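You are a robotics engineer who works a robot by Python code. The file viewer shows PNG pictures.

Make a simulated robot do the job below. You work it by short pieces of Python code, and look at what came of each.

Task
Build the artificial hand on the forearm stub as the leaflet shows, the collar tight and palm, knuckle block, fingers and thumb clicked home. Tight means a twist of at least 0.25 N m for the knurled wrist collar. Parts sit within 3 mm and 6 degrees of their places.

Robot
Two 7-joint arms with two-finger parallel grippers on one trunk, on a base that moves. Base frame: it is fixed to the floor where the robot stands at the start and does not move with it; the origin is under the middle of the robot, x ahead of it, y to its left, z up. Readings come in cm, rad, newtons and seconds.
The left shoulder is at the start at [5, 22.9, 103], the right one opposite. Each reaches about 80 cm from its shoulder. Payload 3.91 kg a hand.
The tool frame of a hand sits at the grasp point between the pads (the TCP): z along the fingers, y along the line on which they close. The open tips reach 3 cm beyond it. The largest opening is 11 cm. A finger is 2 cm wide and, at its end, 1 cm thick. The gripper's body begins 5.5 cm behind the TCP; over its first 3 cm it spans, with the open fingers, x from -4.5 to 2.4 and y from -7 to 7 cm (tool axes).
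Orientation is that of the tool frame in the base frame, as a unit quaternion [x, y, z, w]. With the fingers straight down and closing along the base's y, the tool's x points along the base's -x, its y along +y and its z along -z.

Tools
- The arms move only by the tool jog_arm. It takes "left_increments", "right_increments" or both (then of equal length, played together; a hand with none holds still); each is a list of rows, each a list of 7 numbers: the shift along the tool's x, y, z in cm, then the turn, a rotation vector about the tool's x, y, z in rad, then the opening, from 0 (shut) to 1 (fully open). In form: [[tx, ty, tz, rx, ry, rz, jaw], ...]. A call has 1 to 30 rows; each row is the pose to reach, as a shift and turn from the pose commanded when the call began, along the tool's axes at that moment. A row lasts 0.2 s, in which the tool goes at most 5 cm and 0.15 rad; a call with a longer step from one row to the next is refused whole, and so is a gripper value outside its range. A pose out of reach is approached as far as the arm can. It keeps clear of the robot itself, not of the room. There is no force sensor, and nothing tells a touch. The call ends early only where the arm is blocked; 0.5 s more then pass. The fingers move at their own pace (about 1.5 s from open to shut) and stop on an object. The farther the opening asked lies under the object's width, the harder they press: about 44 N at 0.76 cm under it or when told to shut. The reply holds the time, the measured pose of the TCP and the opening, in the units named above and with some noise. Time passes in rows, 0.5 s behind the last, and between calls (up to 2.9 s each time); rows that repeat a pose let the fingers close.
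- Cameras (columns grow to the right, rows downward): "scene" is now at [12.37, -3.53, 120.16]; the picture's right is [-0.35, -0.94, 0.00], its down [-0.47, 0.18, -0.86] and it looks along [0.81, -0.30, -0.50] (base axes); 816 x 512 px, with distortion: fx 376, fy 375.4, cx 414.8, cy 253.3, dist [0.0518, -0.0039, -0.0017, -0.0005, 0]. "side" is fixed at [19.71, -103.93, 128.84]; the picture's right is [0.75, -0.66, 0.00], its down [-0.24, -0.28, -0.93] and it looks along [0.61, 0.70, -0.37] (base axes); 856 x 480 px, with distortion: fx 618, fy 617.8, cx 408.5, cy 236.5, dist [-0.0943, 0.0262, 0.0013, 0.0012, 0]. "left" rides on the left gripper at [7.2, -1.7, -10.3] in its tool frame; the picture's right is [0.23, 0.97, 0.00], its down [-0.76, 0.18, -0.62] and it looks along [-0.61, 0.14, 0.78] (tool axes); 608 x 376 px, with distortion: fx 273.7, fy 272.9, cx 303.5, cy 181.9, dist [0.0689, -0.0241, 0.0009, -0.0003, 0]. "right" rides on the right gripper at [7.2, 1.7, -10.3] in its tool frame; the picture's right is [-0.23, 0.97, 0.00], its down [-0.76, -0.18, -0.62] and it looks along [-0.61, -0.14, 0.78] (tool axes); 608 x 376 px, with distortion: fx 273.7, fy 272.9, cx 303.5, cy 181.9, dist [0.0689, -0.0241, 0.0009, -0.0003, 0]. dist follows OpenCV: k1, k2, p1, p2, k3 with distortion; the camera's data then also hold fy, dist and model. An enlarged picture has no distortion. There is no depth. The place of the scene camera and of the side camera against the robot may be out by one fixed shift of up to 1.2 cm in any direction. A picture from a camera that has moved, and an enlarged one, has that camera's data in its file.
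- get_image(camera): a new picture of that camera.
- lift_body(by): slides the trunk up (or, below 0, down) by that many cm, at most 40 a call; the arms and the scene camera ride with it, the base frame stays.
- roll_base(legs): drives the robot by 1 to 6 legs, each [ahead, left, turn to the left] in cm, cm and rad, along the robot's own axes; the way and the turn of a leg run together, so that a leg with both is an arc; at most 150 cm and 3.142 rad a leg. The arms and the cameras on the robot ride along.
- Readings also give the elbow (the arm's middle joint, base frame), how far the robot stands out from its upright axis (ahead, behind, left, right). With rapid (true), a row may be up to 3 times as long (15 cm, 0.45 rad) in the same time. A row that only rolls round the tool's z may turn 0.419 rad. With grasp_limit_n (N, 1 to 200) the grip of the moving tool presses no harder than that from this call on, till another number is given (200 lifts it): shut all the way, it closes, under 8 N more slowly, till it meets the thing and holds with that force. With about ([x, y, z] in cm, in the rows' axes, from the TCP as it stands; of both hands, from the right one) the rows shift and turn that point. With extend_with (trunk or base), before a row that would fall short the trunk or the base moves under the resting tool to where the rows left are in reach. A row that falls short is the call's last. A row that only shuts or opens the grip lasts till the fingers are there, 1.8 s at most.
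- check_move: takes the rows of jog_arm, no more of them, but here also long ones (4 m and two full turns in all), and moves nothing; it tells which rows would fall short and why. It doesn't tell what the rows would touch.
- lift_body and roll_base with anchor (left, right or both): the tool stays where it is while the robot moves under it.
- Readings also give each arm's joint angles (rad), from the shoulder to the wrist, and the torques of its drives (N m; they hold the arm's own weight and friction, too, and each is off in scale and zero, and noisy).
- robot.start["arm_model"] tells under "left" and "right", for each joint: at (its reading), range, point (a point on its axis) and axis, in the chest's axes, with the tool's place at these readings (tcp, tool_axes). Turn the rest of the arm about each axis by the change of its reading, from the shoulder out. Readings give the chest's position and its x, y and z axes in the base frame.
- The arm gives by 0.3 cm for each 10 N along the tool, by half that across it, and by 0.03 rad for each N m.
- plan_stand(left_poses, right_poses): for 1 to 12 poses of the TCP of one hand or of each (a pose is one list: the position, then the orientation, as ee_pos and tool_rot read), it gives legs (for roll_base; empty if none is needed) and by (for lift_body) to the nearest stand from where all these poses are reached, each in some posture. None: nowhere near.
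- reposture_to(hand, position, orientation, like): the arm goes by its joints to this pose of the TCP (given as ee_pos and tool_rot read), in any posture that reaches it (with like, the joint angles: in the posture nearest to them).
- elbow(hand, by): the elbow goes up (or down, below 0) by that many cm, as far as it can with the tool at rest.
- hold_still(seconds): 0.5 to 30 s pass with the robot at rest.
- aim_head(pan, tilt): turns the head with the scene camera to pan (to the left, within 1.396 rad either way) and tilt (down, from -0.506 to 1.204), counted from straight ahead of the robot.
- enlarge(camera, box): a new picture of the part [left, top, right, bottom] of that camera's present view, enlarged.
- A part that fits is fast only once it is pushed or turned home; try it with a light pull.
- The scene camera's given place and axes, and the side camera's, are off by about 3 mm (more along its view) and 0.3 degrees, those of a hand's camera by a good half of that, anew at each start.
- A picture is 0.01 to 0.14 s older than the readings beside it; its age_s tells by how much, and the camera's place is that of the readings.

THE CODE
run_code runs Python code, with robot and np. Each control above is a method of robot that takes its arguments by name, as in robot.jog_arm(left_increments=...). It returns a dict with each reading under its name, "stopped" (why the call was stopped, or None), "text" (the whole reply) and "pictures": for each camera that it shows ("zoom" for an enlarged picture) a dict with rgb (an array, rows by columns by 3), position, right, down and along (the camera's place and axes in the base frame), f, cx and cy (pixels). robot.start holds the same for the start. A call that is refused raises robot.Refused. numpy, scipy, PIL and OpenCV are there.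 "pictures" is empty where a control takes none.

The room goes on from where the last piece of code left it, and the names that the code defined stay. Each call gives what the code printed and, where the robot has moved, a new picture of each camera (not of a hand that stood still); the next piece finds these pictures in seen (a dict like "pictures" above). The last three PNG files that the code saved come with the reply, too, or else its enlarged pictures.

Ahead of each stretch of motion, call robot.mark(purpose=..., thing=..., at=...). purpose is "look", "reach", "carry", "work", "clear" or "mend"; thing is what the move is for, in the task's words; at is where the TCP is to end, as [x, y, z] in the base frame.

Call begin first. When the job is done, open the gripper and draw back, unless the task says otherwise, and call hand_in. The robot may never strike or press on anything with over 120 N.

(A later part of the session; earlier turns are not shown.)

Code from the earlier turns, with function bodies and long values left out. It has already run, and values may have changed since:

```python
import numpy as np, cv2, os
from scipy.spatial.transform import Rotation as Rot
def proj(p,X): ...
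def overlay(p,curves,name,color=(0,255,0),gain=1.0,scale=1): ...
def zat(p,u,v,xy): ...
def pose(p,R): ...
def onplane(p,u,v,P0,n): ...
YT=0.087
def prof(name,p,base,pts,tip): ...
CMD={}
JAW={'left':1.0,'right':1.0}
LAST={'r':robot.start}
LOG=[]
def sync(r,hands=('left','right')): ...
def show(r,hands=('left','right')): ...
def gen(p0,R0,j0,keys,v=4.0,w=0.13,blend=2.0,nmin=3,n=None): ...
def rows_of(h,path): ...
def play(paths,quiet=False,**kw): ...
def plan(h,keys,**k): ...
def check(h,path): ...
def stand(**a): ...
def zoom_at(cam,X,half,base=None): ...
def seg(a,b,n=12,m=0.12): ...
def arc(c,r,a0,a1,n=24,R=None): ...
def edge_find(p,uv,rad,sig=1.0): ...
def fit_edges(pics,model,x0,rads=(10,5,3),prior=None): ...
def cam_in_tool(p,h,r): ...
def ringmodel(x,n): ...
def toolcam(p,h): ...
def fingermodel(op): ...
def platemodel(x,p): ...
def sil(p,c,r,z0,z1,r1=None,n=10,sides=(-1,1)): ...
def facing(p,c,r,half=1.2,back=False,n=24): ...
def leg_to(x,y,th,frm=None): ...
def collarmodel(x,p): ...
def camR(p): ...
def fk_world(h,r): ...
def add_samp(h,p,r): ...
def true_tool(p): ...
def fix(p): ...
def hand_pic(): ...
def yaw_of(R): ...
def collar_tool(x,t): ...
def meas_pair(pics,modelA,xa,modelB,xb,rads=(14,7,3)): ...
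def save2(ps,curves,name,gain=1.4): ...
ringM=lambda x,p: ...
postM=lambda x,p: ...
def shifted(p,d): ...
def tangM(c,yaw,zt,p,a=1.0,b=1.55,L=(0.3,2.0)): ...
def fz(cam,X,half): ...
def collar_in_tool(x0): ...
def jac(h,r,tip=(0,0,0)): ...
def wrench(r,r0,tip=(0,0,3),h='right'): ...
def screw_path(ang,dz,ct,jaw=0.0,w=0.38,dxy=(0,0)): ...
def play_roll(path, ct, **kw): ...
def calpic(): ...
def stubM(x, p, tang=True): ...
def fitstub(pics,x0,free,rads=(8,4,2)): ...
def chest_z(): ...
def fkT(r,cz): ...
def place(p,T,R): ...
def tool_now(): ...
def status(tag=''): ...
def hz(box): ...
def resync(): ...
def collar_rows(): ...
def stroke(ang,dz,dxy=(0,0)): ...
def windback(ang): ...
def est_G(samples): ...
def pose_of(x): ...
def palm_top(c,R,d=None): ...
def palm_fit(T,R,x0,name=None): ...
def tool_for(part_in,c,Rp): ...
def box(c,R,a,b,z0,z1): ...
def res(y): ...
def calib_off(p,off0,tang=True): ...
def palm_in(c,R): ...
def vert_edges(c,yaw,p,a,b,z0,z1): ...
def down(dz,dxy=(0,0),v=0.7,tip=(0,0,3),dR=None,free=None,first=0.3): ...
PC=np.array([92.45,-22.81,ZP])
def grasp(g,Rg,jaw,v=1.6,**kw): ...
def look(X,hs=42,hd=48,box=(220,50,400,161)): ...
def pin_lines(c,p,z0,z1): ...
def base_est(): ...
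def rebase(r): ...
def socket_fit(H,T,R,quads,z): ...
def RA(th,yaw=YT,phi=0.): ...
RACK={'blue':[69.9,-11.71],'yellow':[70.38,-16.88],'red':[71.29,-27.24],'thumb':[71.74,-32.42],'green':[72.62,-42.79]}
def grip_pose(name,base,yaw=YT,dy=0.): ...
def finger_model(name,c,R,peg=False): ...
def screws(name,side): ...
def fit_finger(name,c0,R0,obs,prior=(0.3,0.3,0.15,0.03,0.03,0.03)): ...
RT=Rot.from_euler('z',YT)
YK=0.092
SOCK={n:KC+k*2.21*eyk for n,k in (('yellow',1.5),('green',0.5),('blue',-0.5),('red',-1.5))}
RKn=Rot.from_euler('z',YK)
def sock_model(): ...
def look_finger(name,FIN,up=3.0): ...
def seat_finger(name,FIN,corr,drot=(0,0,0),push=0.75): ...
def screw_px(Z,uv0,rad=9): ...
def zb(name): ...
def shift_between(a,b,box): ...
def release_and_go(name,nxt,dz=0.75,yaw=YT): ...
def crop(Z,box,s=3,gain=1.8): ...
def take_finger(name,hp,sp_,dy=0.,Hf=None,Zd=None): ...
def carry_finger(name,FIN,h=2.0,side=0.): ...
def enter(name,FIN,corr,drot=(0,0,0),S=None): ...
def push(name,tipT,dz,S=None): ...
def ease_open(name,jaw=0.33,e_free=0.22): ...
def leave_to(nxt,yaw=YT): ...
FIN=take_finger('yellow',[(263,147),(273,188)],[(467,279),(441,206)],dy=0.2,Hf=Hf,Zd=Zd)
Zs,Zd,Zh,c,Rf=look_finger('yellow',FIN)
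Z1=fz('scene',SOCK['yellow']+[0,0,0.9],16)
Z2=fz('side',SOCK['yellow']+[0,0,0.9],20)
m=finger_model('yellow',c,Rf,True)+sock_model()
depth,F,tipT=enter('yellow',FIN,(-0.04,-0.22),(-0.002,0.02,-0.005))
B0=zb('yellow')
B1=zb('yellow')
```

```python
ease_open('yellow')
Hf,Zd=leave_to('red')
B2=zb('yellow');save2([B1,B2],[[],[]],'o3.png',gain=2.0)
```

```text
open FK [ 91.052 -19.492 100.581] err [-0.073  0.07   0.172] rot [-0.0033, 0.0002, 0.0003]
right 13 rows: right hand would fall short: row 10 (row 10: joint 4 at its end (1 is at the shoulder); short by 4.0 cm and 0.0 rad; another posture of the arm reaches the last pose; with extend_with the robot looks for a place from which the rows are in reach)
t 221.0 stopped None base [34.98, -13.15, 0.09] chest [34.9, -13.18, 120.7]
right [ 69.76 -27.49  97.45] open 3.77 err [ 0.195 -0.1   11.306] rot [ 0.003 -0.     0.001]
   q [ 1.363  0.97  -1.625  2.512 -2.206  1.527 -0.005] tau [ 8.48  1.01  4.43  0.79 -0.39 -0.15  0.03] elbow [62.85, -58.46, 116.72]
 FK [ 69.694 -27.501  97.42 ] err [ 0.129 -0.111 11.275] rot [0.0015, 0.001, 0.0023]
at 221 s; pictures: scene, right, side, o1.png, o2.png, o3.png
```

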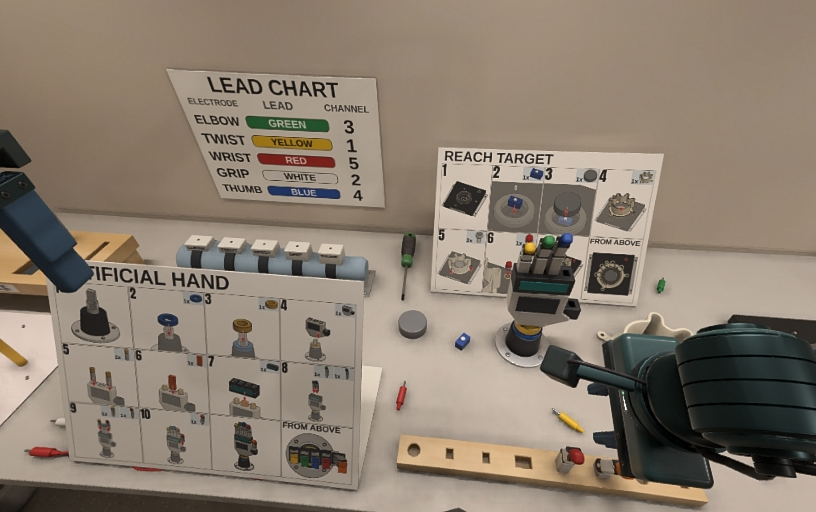

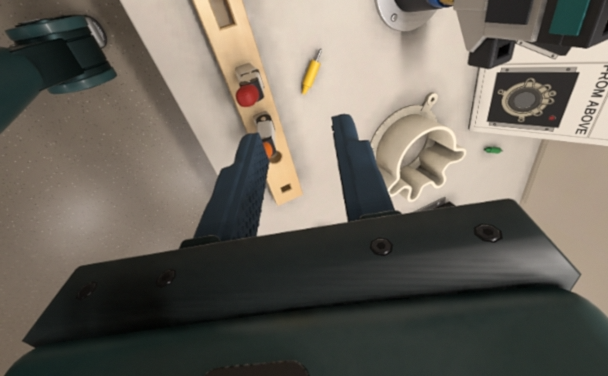

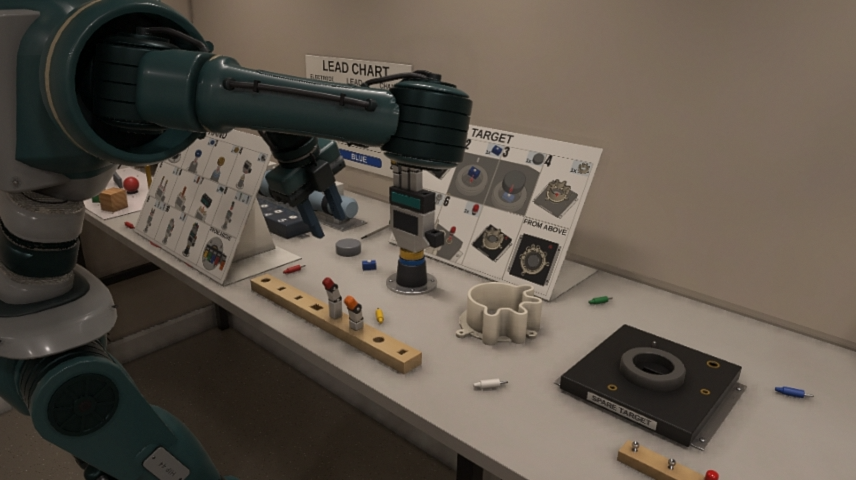

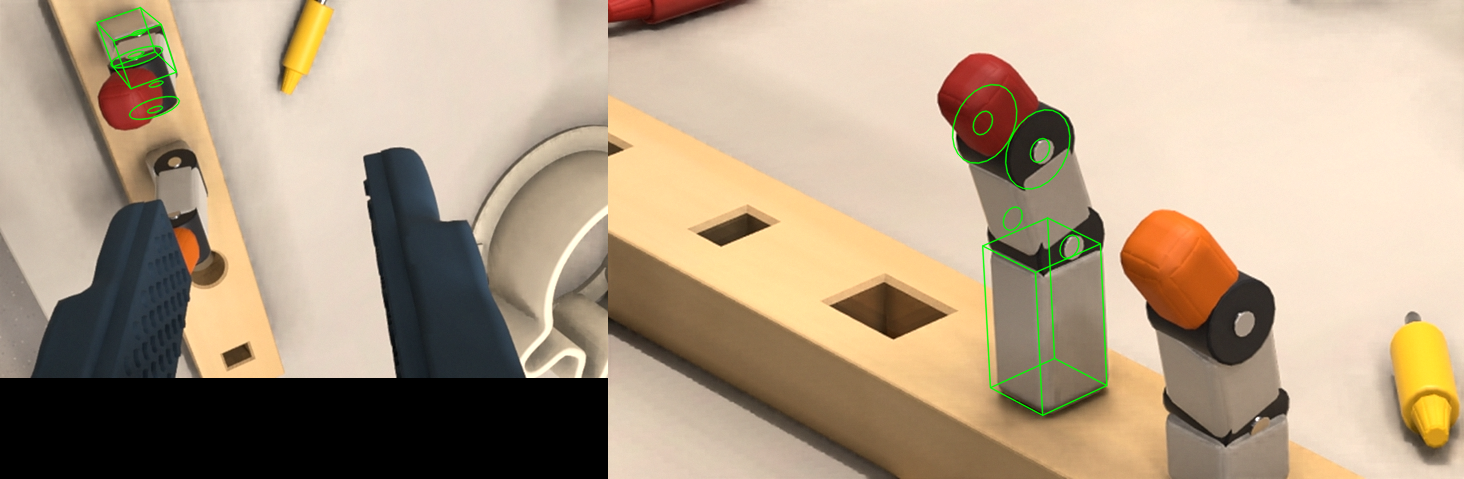

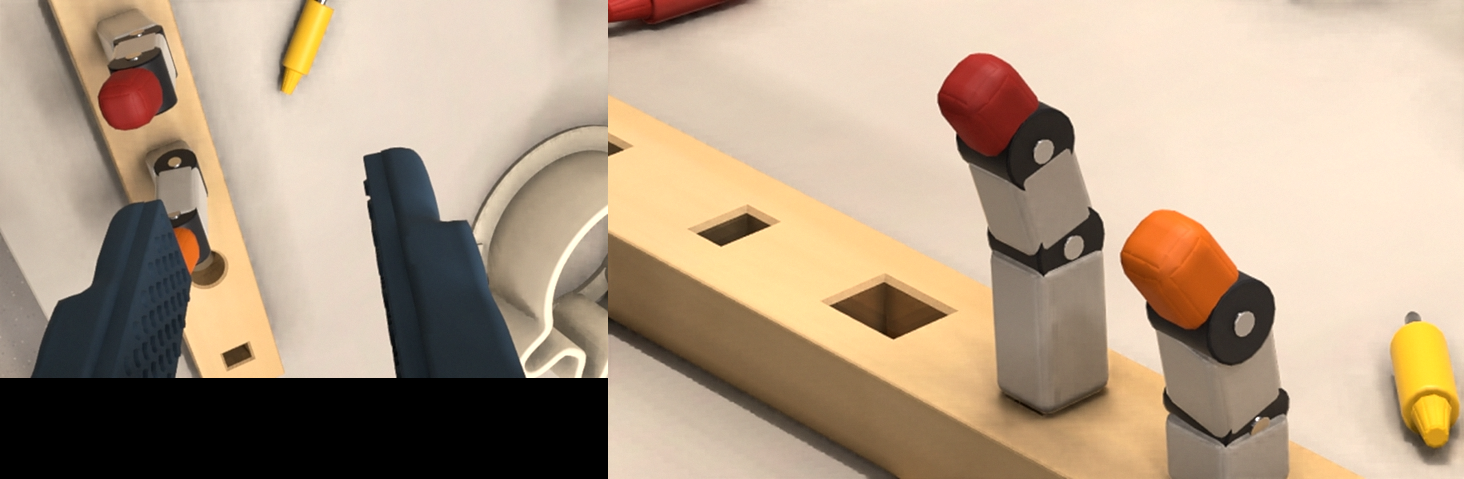

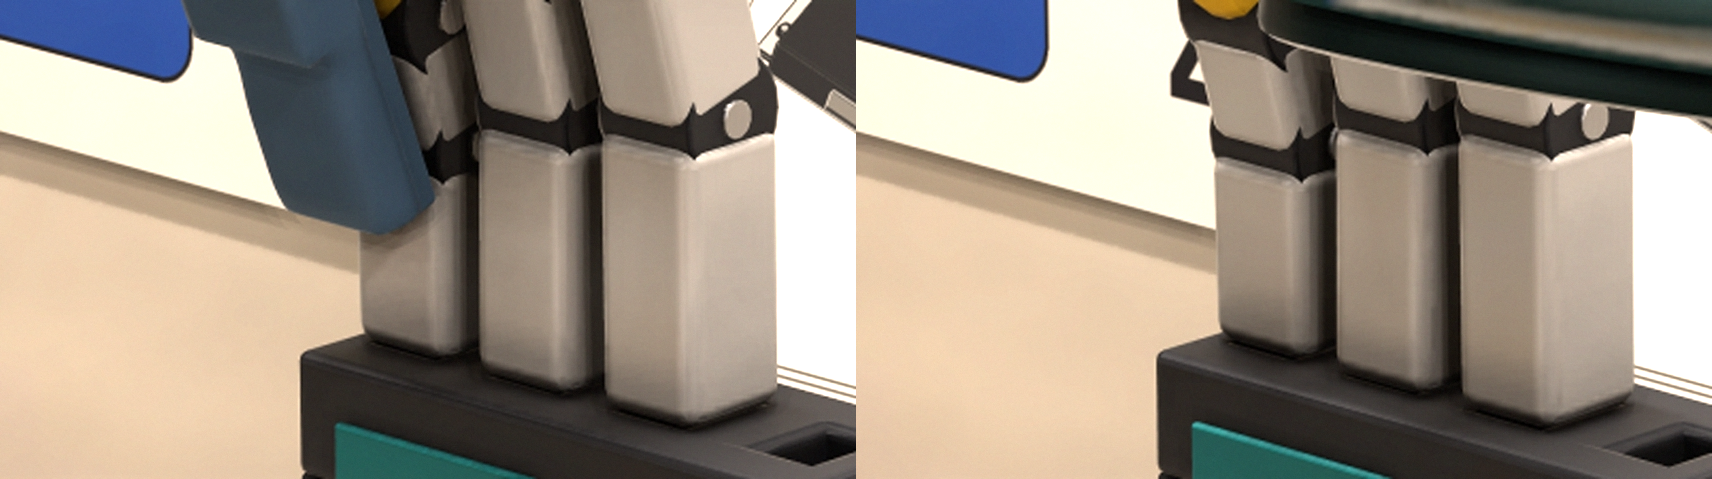

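```python
sync(LAST['r'],('right',));JAW['right']=0.35
status()
g,Rg=grip_pose('red',[*RACK['red'],78.27],YT,-0.2);ax=Rg.apply([0,0,1])
for L in (7.5,6.5,5.5):
    pa=plan('right',[(g-L*ax,Rg,0.35),(g-2.0*ax,Rg,0.35)],blend=1.2,v=1.5)
    print(L,g-L*ax);check('right',pa)
```

```text
 FK [ 69.694 -27.501  97.42 ] err [-0.066 -0.011 -0.03 ] rot [-0.0015, 0.0014, 0.0008]
7.5 [ 67.53  -27.769  91.244]
right 11 rows: every row is in reach
6.5 [ 67.903 -27.736  90.317]
right 10 rows: every row is in reach
5.5 [ 68.276 -27.704  89.389]
right 10 rows: every row is in reach
at 221 s; pictures: scene, side
```

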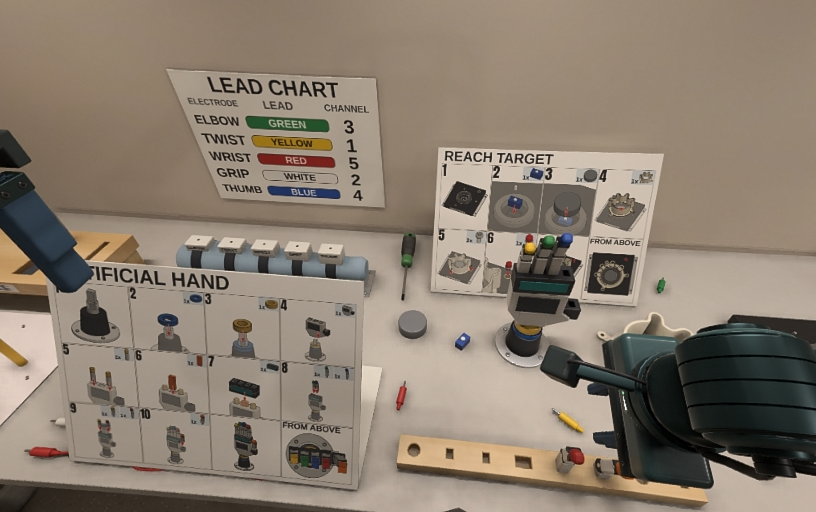

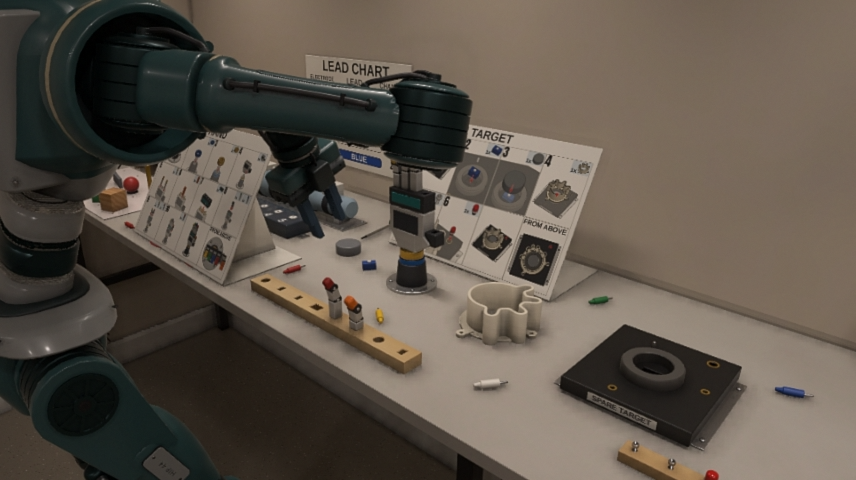

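```python
ST=np.array([92.97,-28.78,88.55])
TS_h=hz([440,0,560,74]);TS_d=fz('side',ST,22);TS_s=fz('scene',ST,16)
def tsm(S,yaw=YK,a=1.58,b=1.17):
    Rk=Rot.from_euler('z',yaw);return [np.array([S+Rk.apply([sx*a/2,sy*b/2,0]) for sx,sy in ((-1,1),(-1,-1),(1,-1),(1,1),(-1,1))])]
save2([TS_s,TS_d],[tsm(ST)]*2,'o1.png',gain=2.2)
overlay(TS_h,tsm(ST),'o2.png',gain=1.6)
TH_d=fz('side',[*RACK['thumb'],81.3],36);TH_h=hz([235,95,305,175])
save2([TH_d,TH_h],[[],[]],'o3.png',gain=1.5)
```

```text
at 221 s; pictures: o1.png, o2.png, o3.png
```

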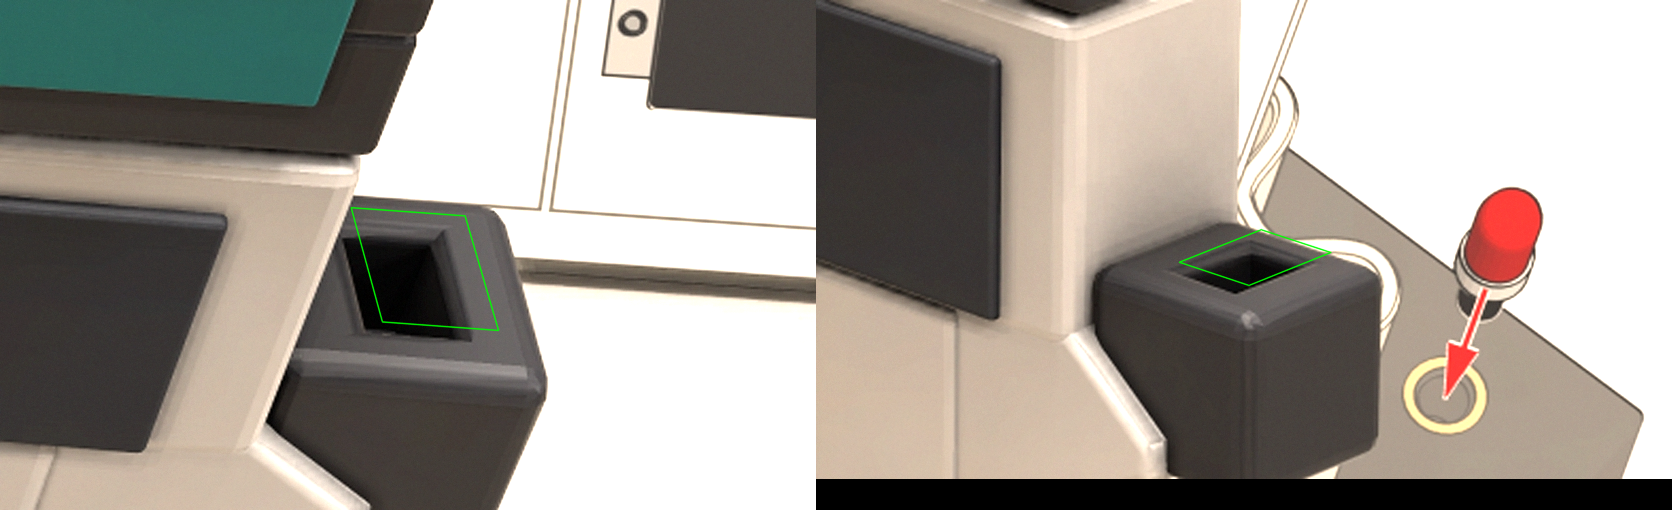

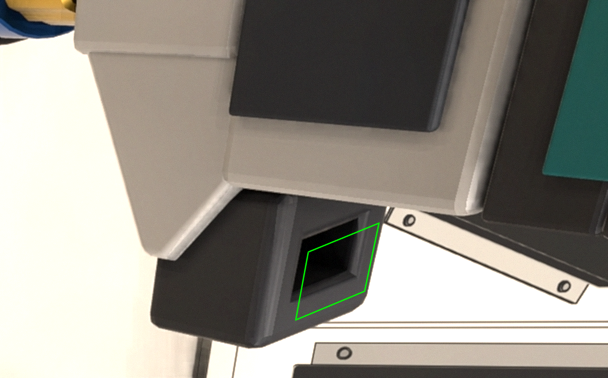

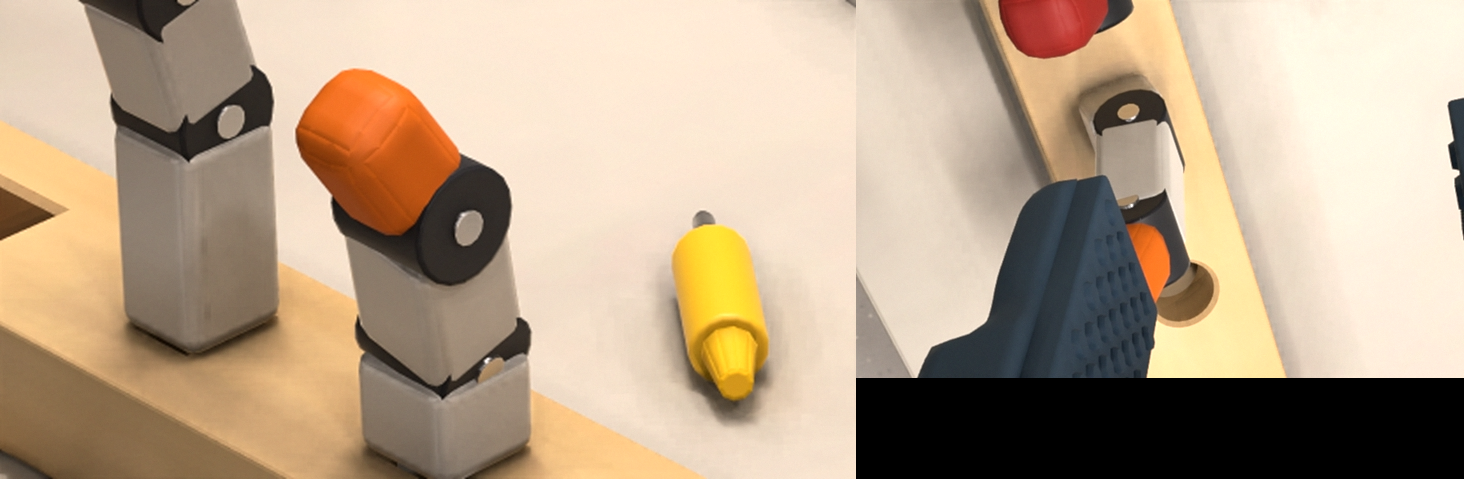

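```python
from scipy.optimize import least_squares
cor=((-1,1),(-1,-1),(1,-1),(1,1))
obsT=[(TS_d,[(354,269),(421,294),(503,263),(438,240)],(0,0)),(TS_h,[(302,232),(290,303),(361,277),(372,207)],(0,0)),(TS_s,[(363,335),(474,342),(446,229),None],(7,4.5))]
def resT(x,use):
    out=[]
    for i in use:
        Z,px,off=obsT[i];sc=np.linalg.norm(np.array(Z['position'])-ST)/Z['f']
        for (sx,sy),p in zip(cor,px):
            if p is None: continue
            out+=list((proj(Z,x[:3]+RKn.apply([sx*0.79,sy*0.585,0]))[0]-np.array(p)-off)*sc)
    return np.array(out)
for use in ((0,1),(0,2),(1,2),(0,1,2)):
    s=least_squares(resT,ST,args=(use,));print(use,s.x,RKn.inv().apply(s.x-PC),np.abs(s.fun).max())
ST=s.x.copy()
robot.mark(purpose='reach',thing='red finger',at=[float(v) for v in g])
pa=plan('right',[(g-6.8*ax,Rg,0.35),(g-2.0*ax,Rg,0.35)],blend=1.2,v=1.8)
r=play({'right':pa});T,R=status()
Hf=hz([200,60,420,196]);Zd=fz('side',[*RACK['red'],81.5],50)
save2([Hf,Zd],[finger_model('red',np.array([*RACK['red'],78.27]),RT)]*2,'o1.png',gain=1.5)
save2([Hf,Zd],[[],[]],'o2.png',gain=1.5)
```

```text
(0, 1) [ 93.024 -28.549  88.336] [ 0.045 -5.767 -3.464] 0.06719576142749696
(0, 2) [ 92.876 -28.684  88.397] [-0.116 -5.888 -3.403] 0.05040374684035946
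(1, 2) [ 92.497 -28.433  88.746] [-0.47  -5.604 -3.054] 0.14512239070353575
(0, 1, 2) [ 92.965 -28.588  88.367] [-0.018 -5.801 -3.433] 0.14744901986973927
t 223.3 stopped None base [34.98, -13.15, 0.09] chest [34.76, -13.17, 120.41]
right [ 69.64 -27.68  85.85] open 3.77 err [ 0.058 -0.09  -0.294] rot [0.003 0.002 0.001]
   q [ 1.133  0.92  -1.826  2.33  -2.587  1.34   0.04 ] tau [ 8.02  1.55  4.57  2.49 -0.32  0.02  0.1 ] elbow [62.33, -57.21, 111.5]
 FK [ 69.717 -27.642  85.837] err [ 0.135 -0.052 -0.308] rot [0.0009, 0.0012, 0.0011]
at 223 s; pictures: scene, right, side, o1.png, o2.png
```

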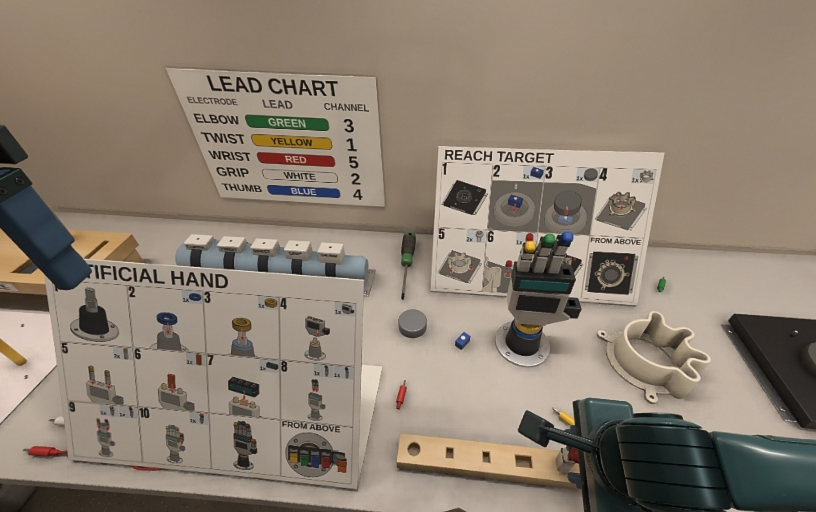

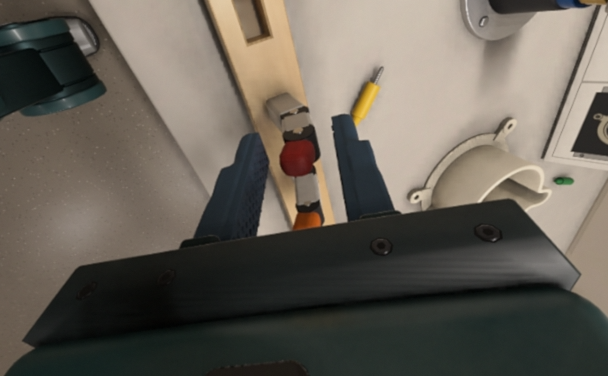

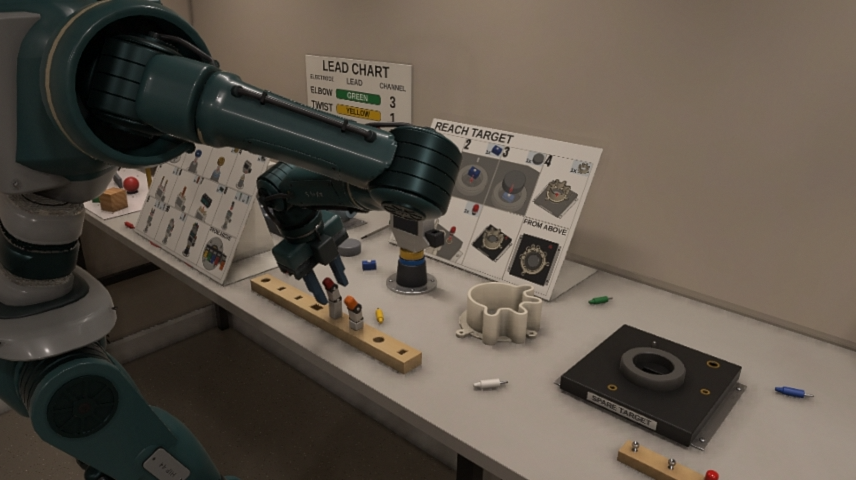

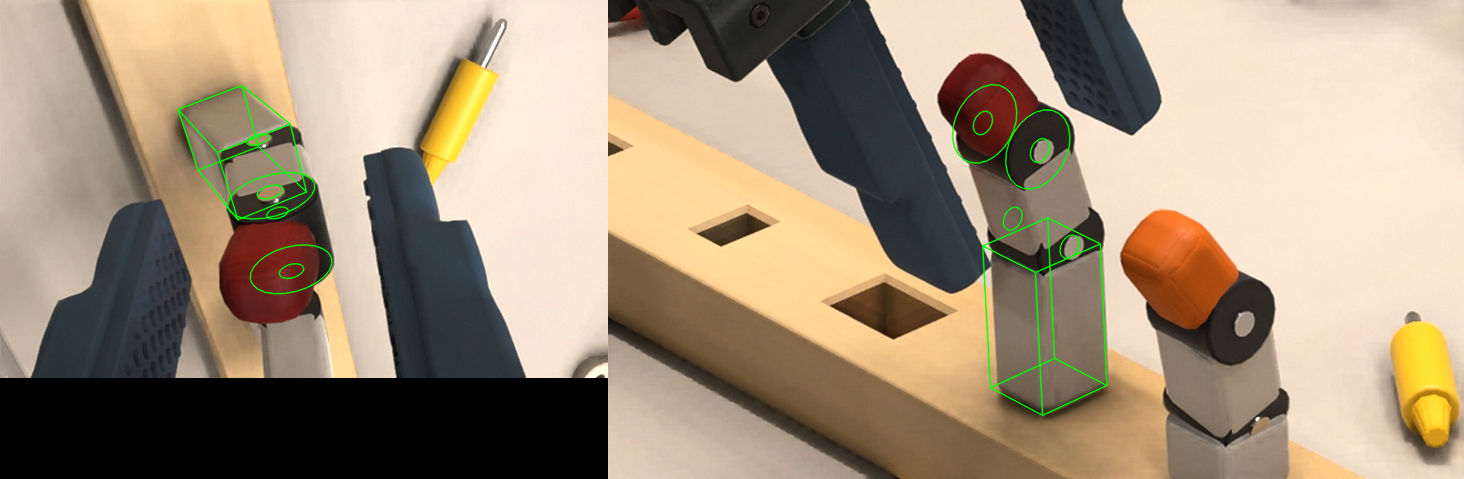

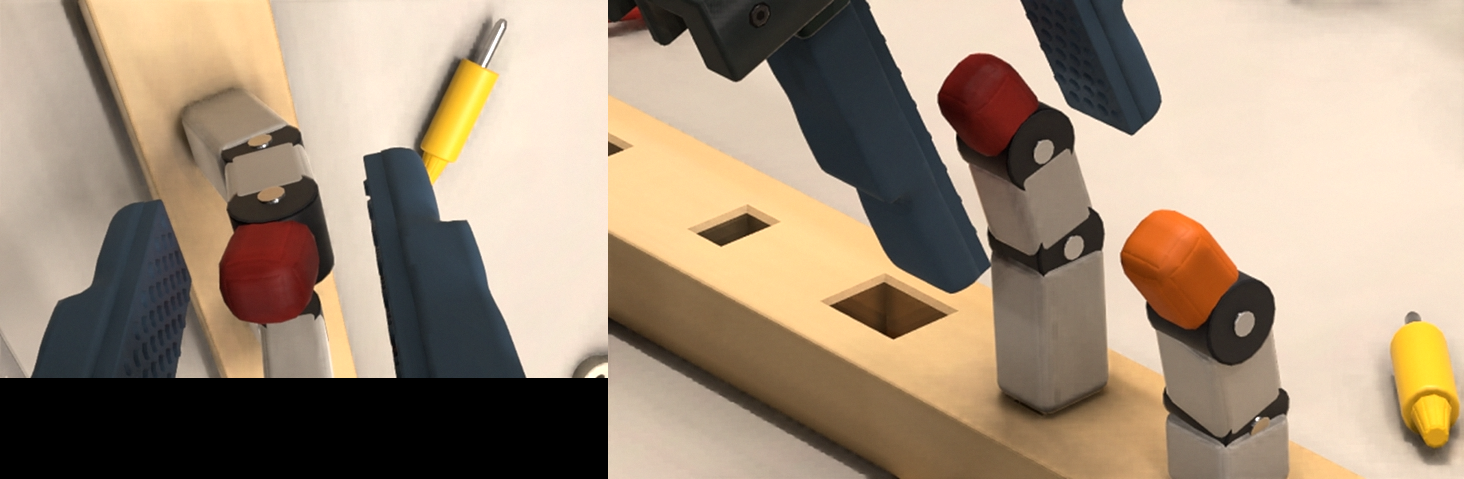

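```python
CMD['right']=(CMD['right'][0]+np.array([0.17,-0.09,-0.48]),CMD['right'][1])
FIN=take_finger('red',[(260,141),(271,194)],[(466,247),(436,152)],dy=-0.2,Hf=Hf,Zd=Zd)
op=LAST['r']['right_opening'];print(op)
if 1.7<op<2.2:
    pa=carry_finger('red',FIN,side=-1.2)
    if 'every row' in check('right',pa)['text']:
        play({'right':pa});status();FREE=LOG[-1]
        T,R=tool_now();c=T+R.apply(FIN[0]);Rf=R*FIN[1]
        print('model offset',c+Rf.apply([0,0,-1.4])-SOCK['red'],(Rf*RKn.inv()).as_rotvec())
        Z1=fz('scene',SOCK['red']+[0,0,0.9],16);Z2=fz('side',SOCK['red']+[0,0,1.5],24)
        m=finger_model('red',c,Rf,True)+sock_model()
        save2([Z1,Z2],[m,m],'o1.png',gain=2.0)
        save2([Z1,Z2],[[],[]],'o2.png',gain=2.0)
        for Z in (Z1,Z2):
            print(Z['f'],np.linalg.norm(np.array(Z['position'])-SOCK['red'])/Z['f'])
            print('peg',[np.round(proj(Z,c+Rf.apply([sx*0.575,sy*0.385,-1.4]))[0],1).tolist() for sx,sy in cor])
            print('sock',[np.round(proj(Z,SOCK['red']+RKn.apply([sx*0.79,sy*0.585,0]))[0],1).tolist() for sx,sy in cor])
```

```text
fit [ 0.059 -0.07  -0.023  0.    -0.003  0.001] res [-0.277  0.346  0.928 -0.132 -0.571  0.62  -0.308 -0.296]
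grasp FK [ 70.324 -27.683  84.371] err [-0.089 -0.062  0.224] rot [-0.0018, 0.006, 0.0003]
   open 1.95 None
1.95
right 13 rows: every row is in reach
right 13 rows: every row is in reach
t 228.3 stopped None base [34.98, -13.15, 0.09] chest [34.95, -13.23, 121.07]
right [ 91.66 -26.38 103.51] open 1.94 err [-0.077  0.099  0.236] rot [-0.007 -0.001 -0.003]
   q [ 1.51   0.714 -1.489  1.684 -1.929  1.41  -0.586] tau [13.42  0.78  6.68 -0.2  -0.33 -0.38  0.02] elbow [68.14, -52.04, 119.78]
 FK [ 91.655 -26.43  103.457] err [-0.082  0.049  0.183] rot [-0.006, -0.0008, -0.0039]
model offset [-0.074  0.     0.782] [-0.006 -0.001 -0.004]
6006.0 0.010558850869457926
peg [[383.0, 318.1], [465.2, 323.4], [441.0, 241.1], [360.0, 235.9]]
sock [[344.7, 384.4], [468.4, 392.8], [434.8, 279.6], [313.7, 271.6]]
8849.3 0.012646776099828654
peg [[374.3, 306.0], [419.7, 318.4], [481.1, 298.5], [435.8, 286.3]]
sock [[355.0, 364.6], [424.0, 384.2], [507.8, 356.3], [438.9, 337.0]]
at 228 s; pictures: scene, right, side, o1.png, o2.png
```

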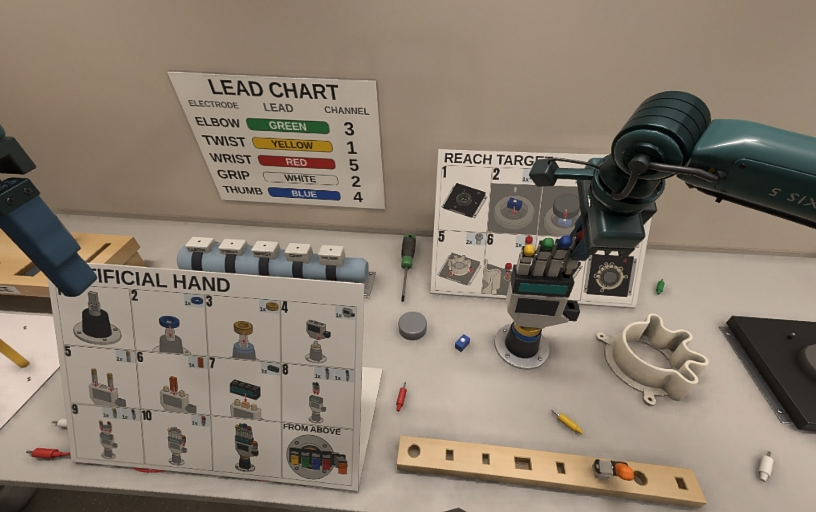

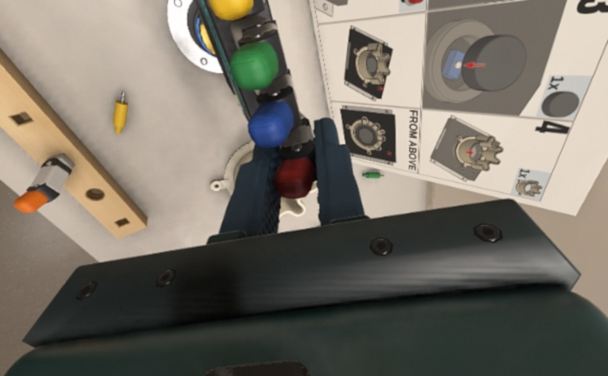

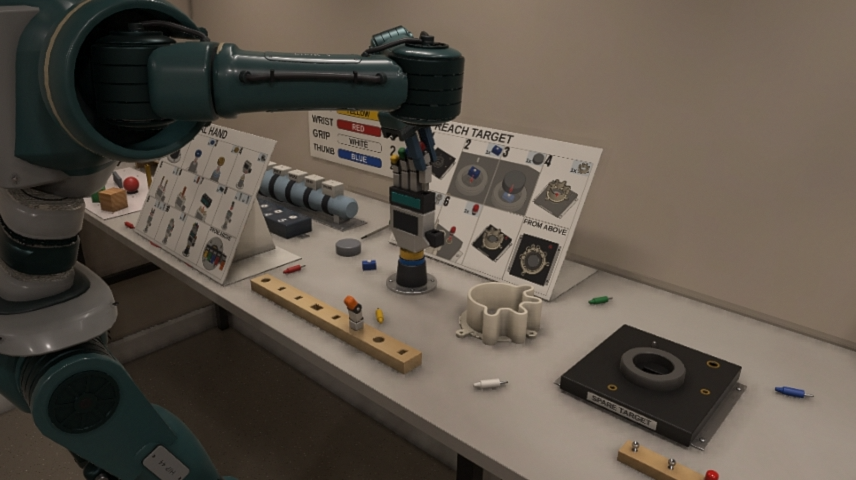

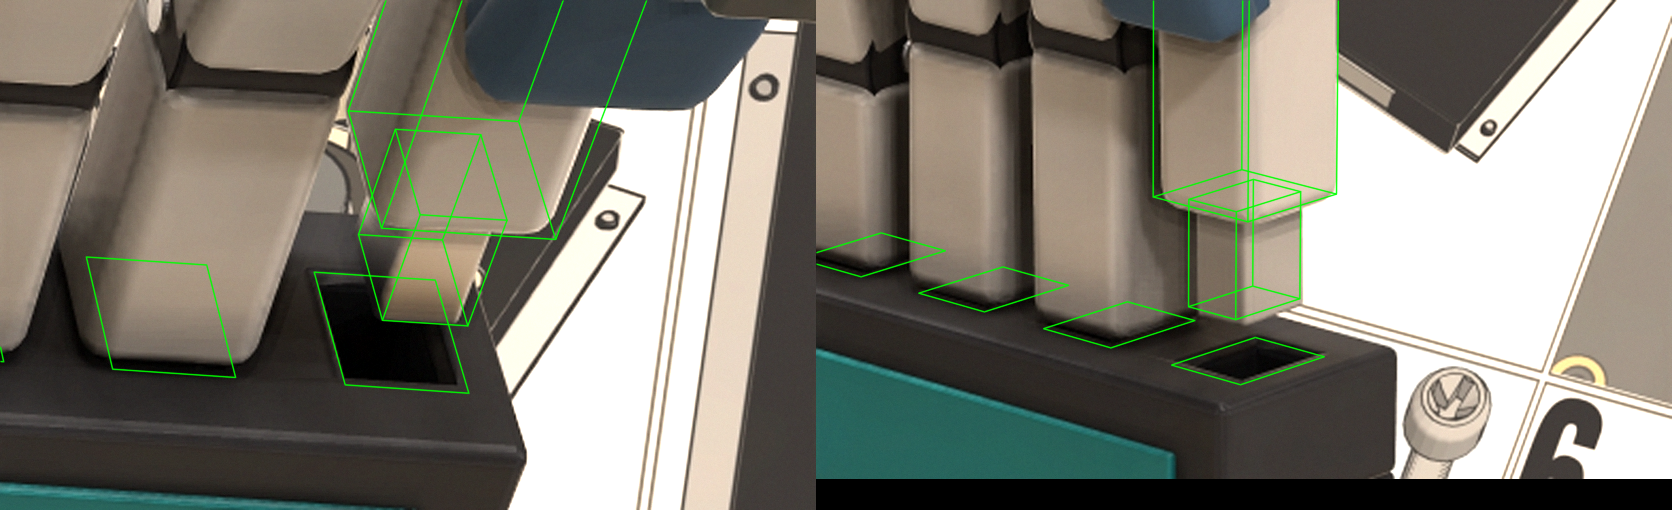

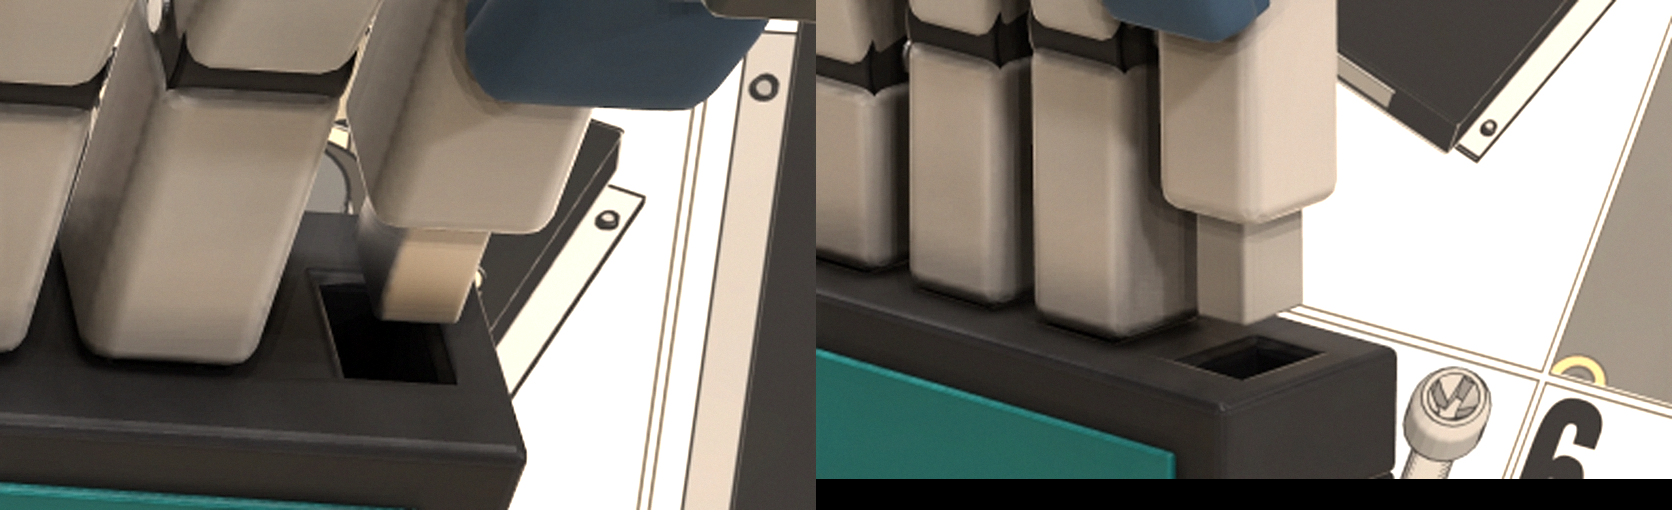

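```python
depth,F,tipT=enter('red',FIN,(0.08,0.09),(0.006,0.008,0.004))
B0=zb('red');save2([B0,fz('scene',SOCK['red']+[0,0,0.9],16)],[[],[]],'o1.png',gain=2.0)
```

```text
down 1.58 FK [ 91.836 -26.482 102.1  ] err [-0.042 -0.044  0.409] rot [-0.0056, -0.0008, 0.0002]
    F [-0.993 -0.935  4.569] M [0.033 0.062 0.109] open 1.94 None
   depth 0.580321950517046 tip [ 0.044  0.004 -0.58 ]
at 230 s; pictures: scene, right, side, o1.png
```

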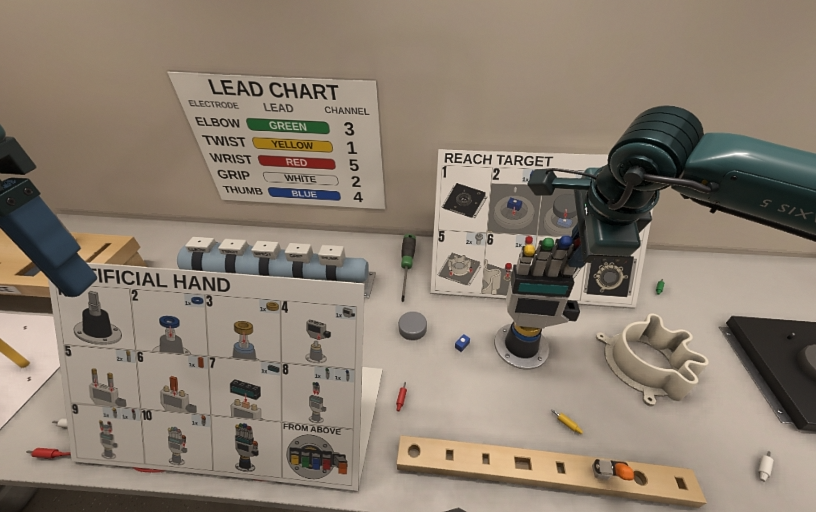

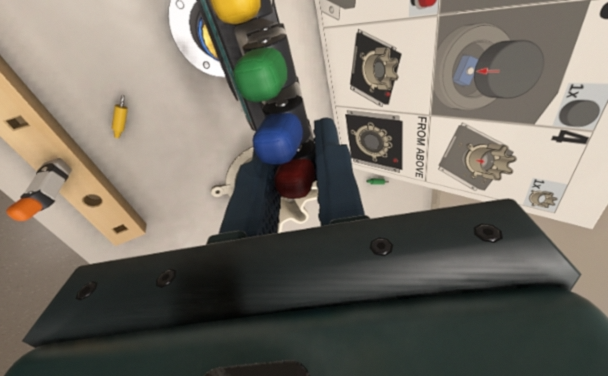

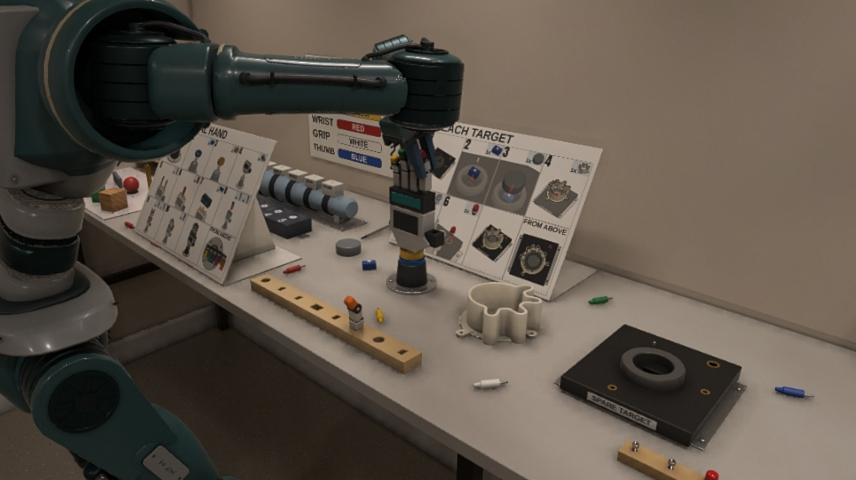

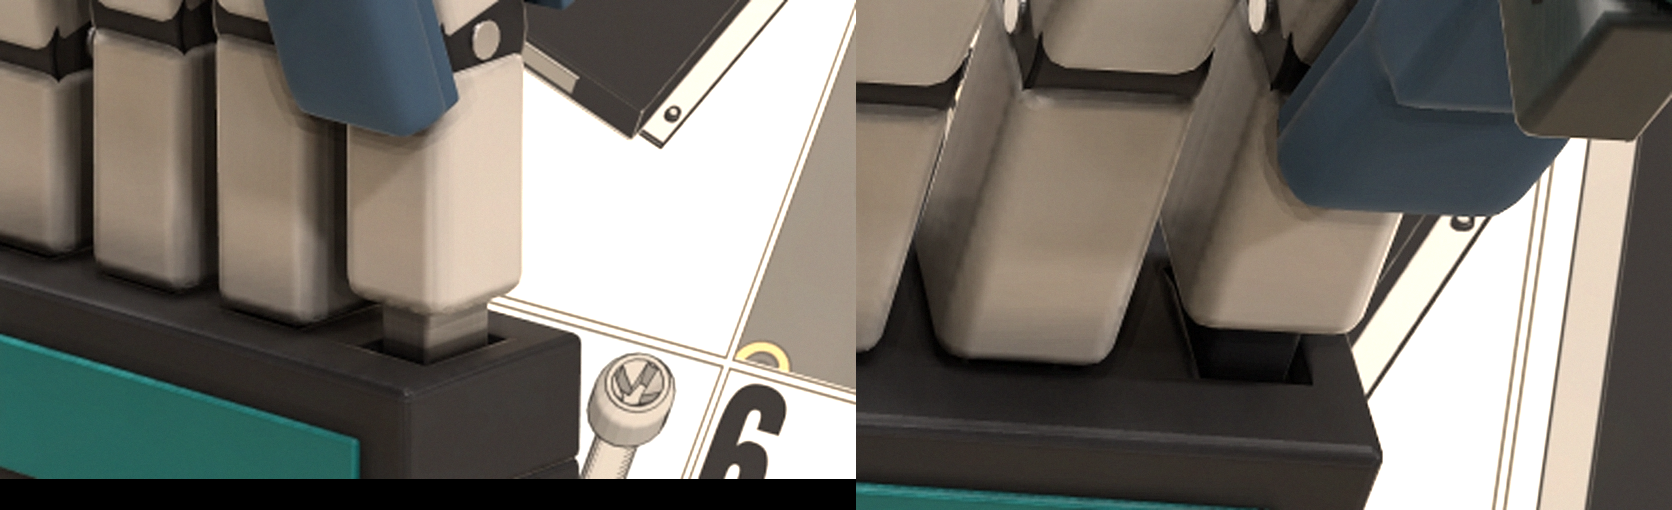

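```python
d,F=push('red',tipT,1.15-depth+1.5)
B1=zb('red');save2([B0,B1],[[],[]],'o1.png',gain=2.0)
```

```text
down 2.07 FK [ 92.02  -26.413 101.514] err [0.102 0.025 1.892] rot [-0.0048, -0.0155, -0.0009]
    F [-3.028 -4.129 28.062] M [ 0.004  0.028 -0.031] open 1.94 None
   depth 1.162982817106652
at 231 s; pictures: scene, right, side, o1.png
```

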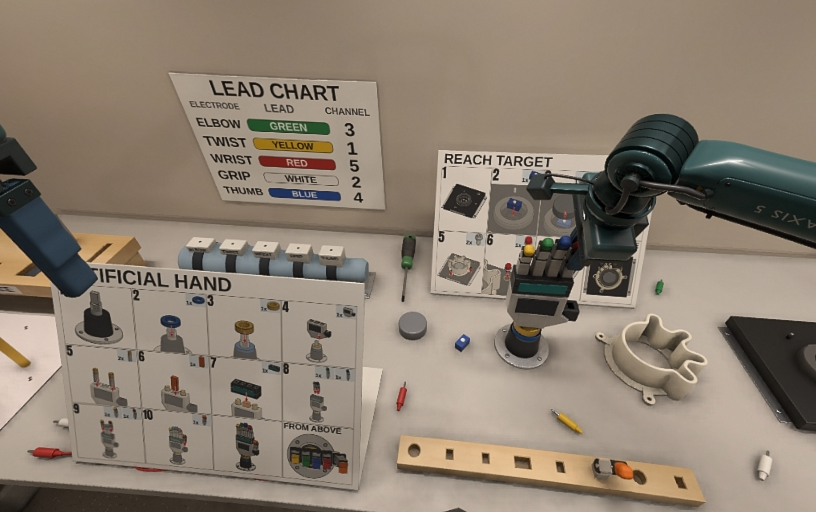

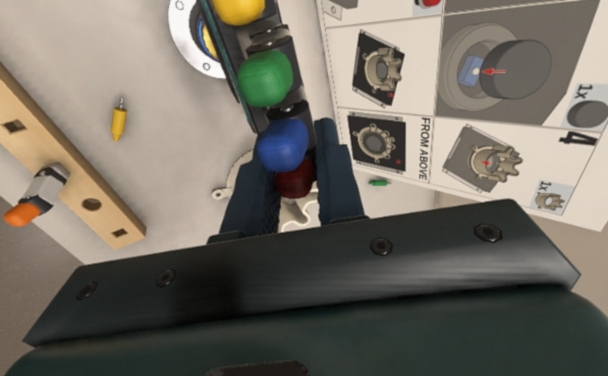

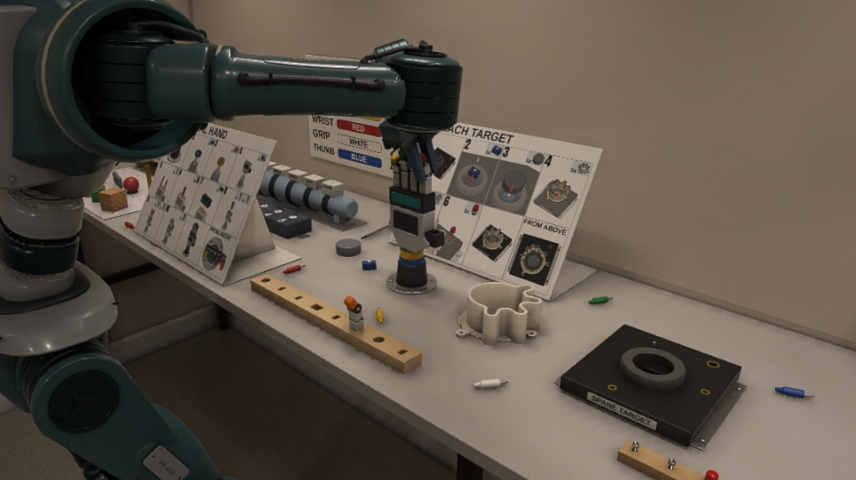

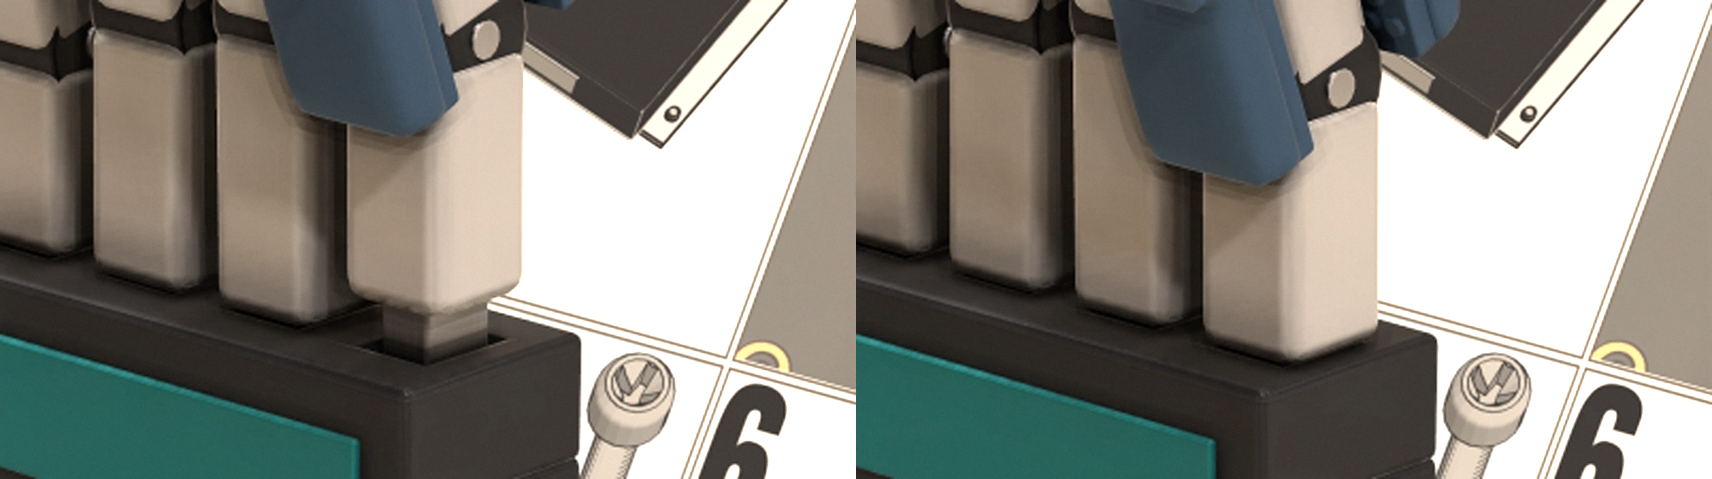

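```python
TB=np.array([*RACK['thumb'],78.27])
A_s=fz('scene',TB+[-0.6,-0.4,3.0],26);A_d=fz('side',TB+[-0.6,-0.4,3.0],46);A_h=hz([0,150,90,240])
save2([A_s,A_d],[[],[]],'o1.png',gain=1.4)
overlay(A_h,[],'o2.png',gain=1.3)
```

```text
at 231 s; pictures: o1.png, o2.png
```

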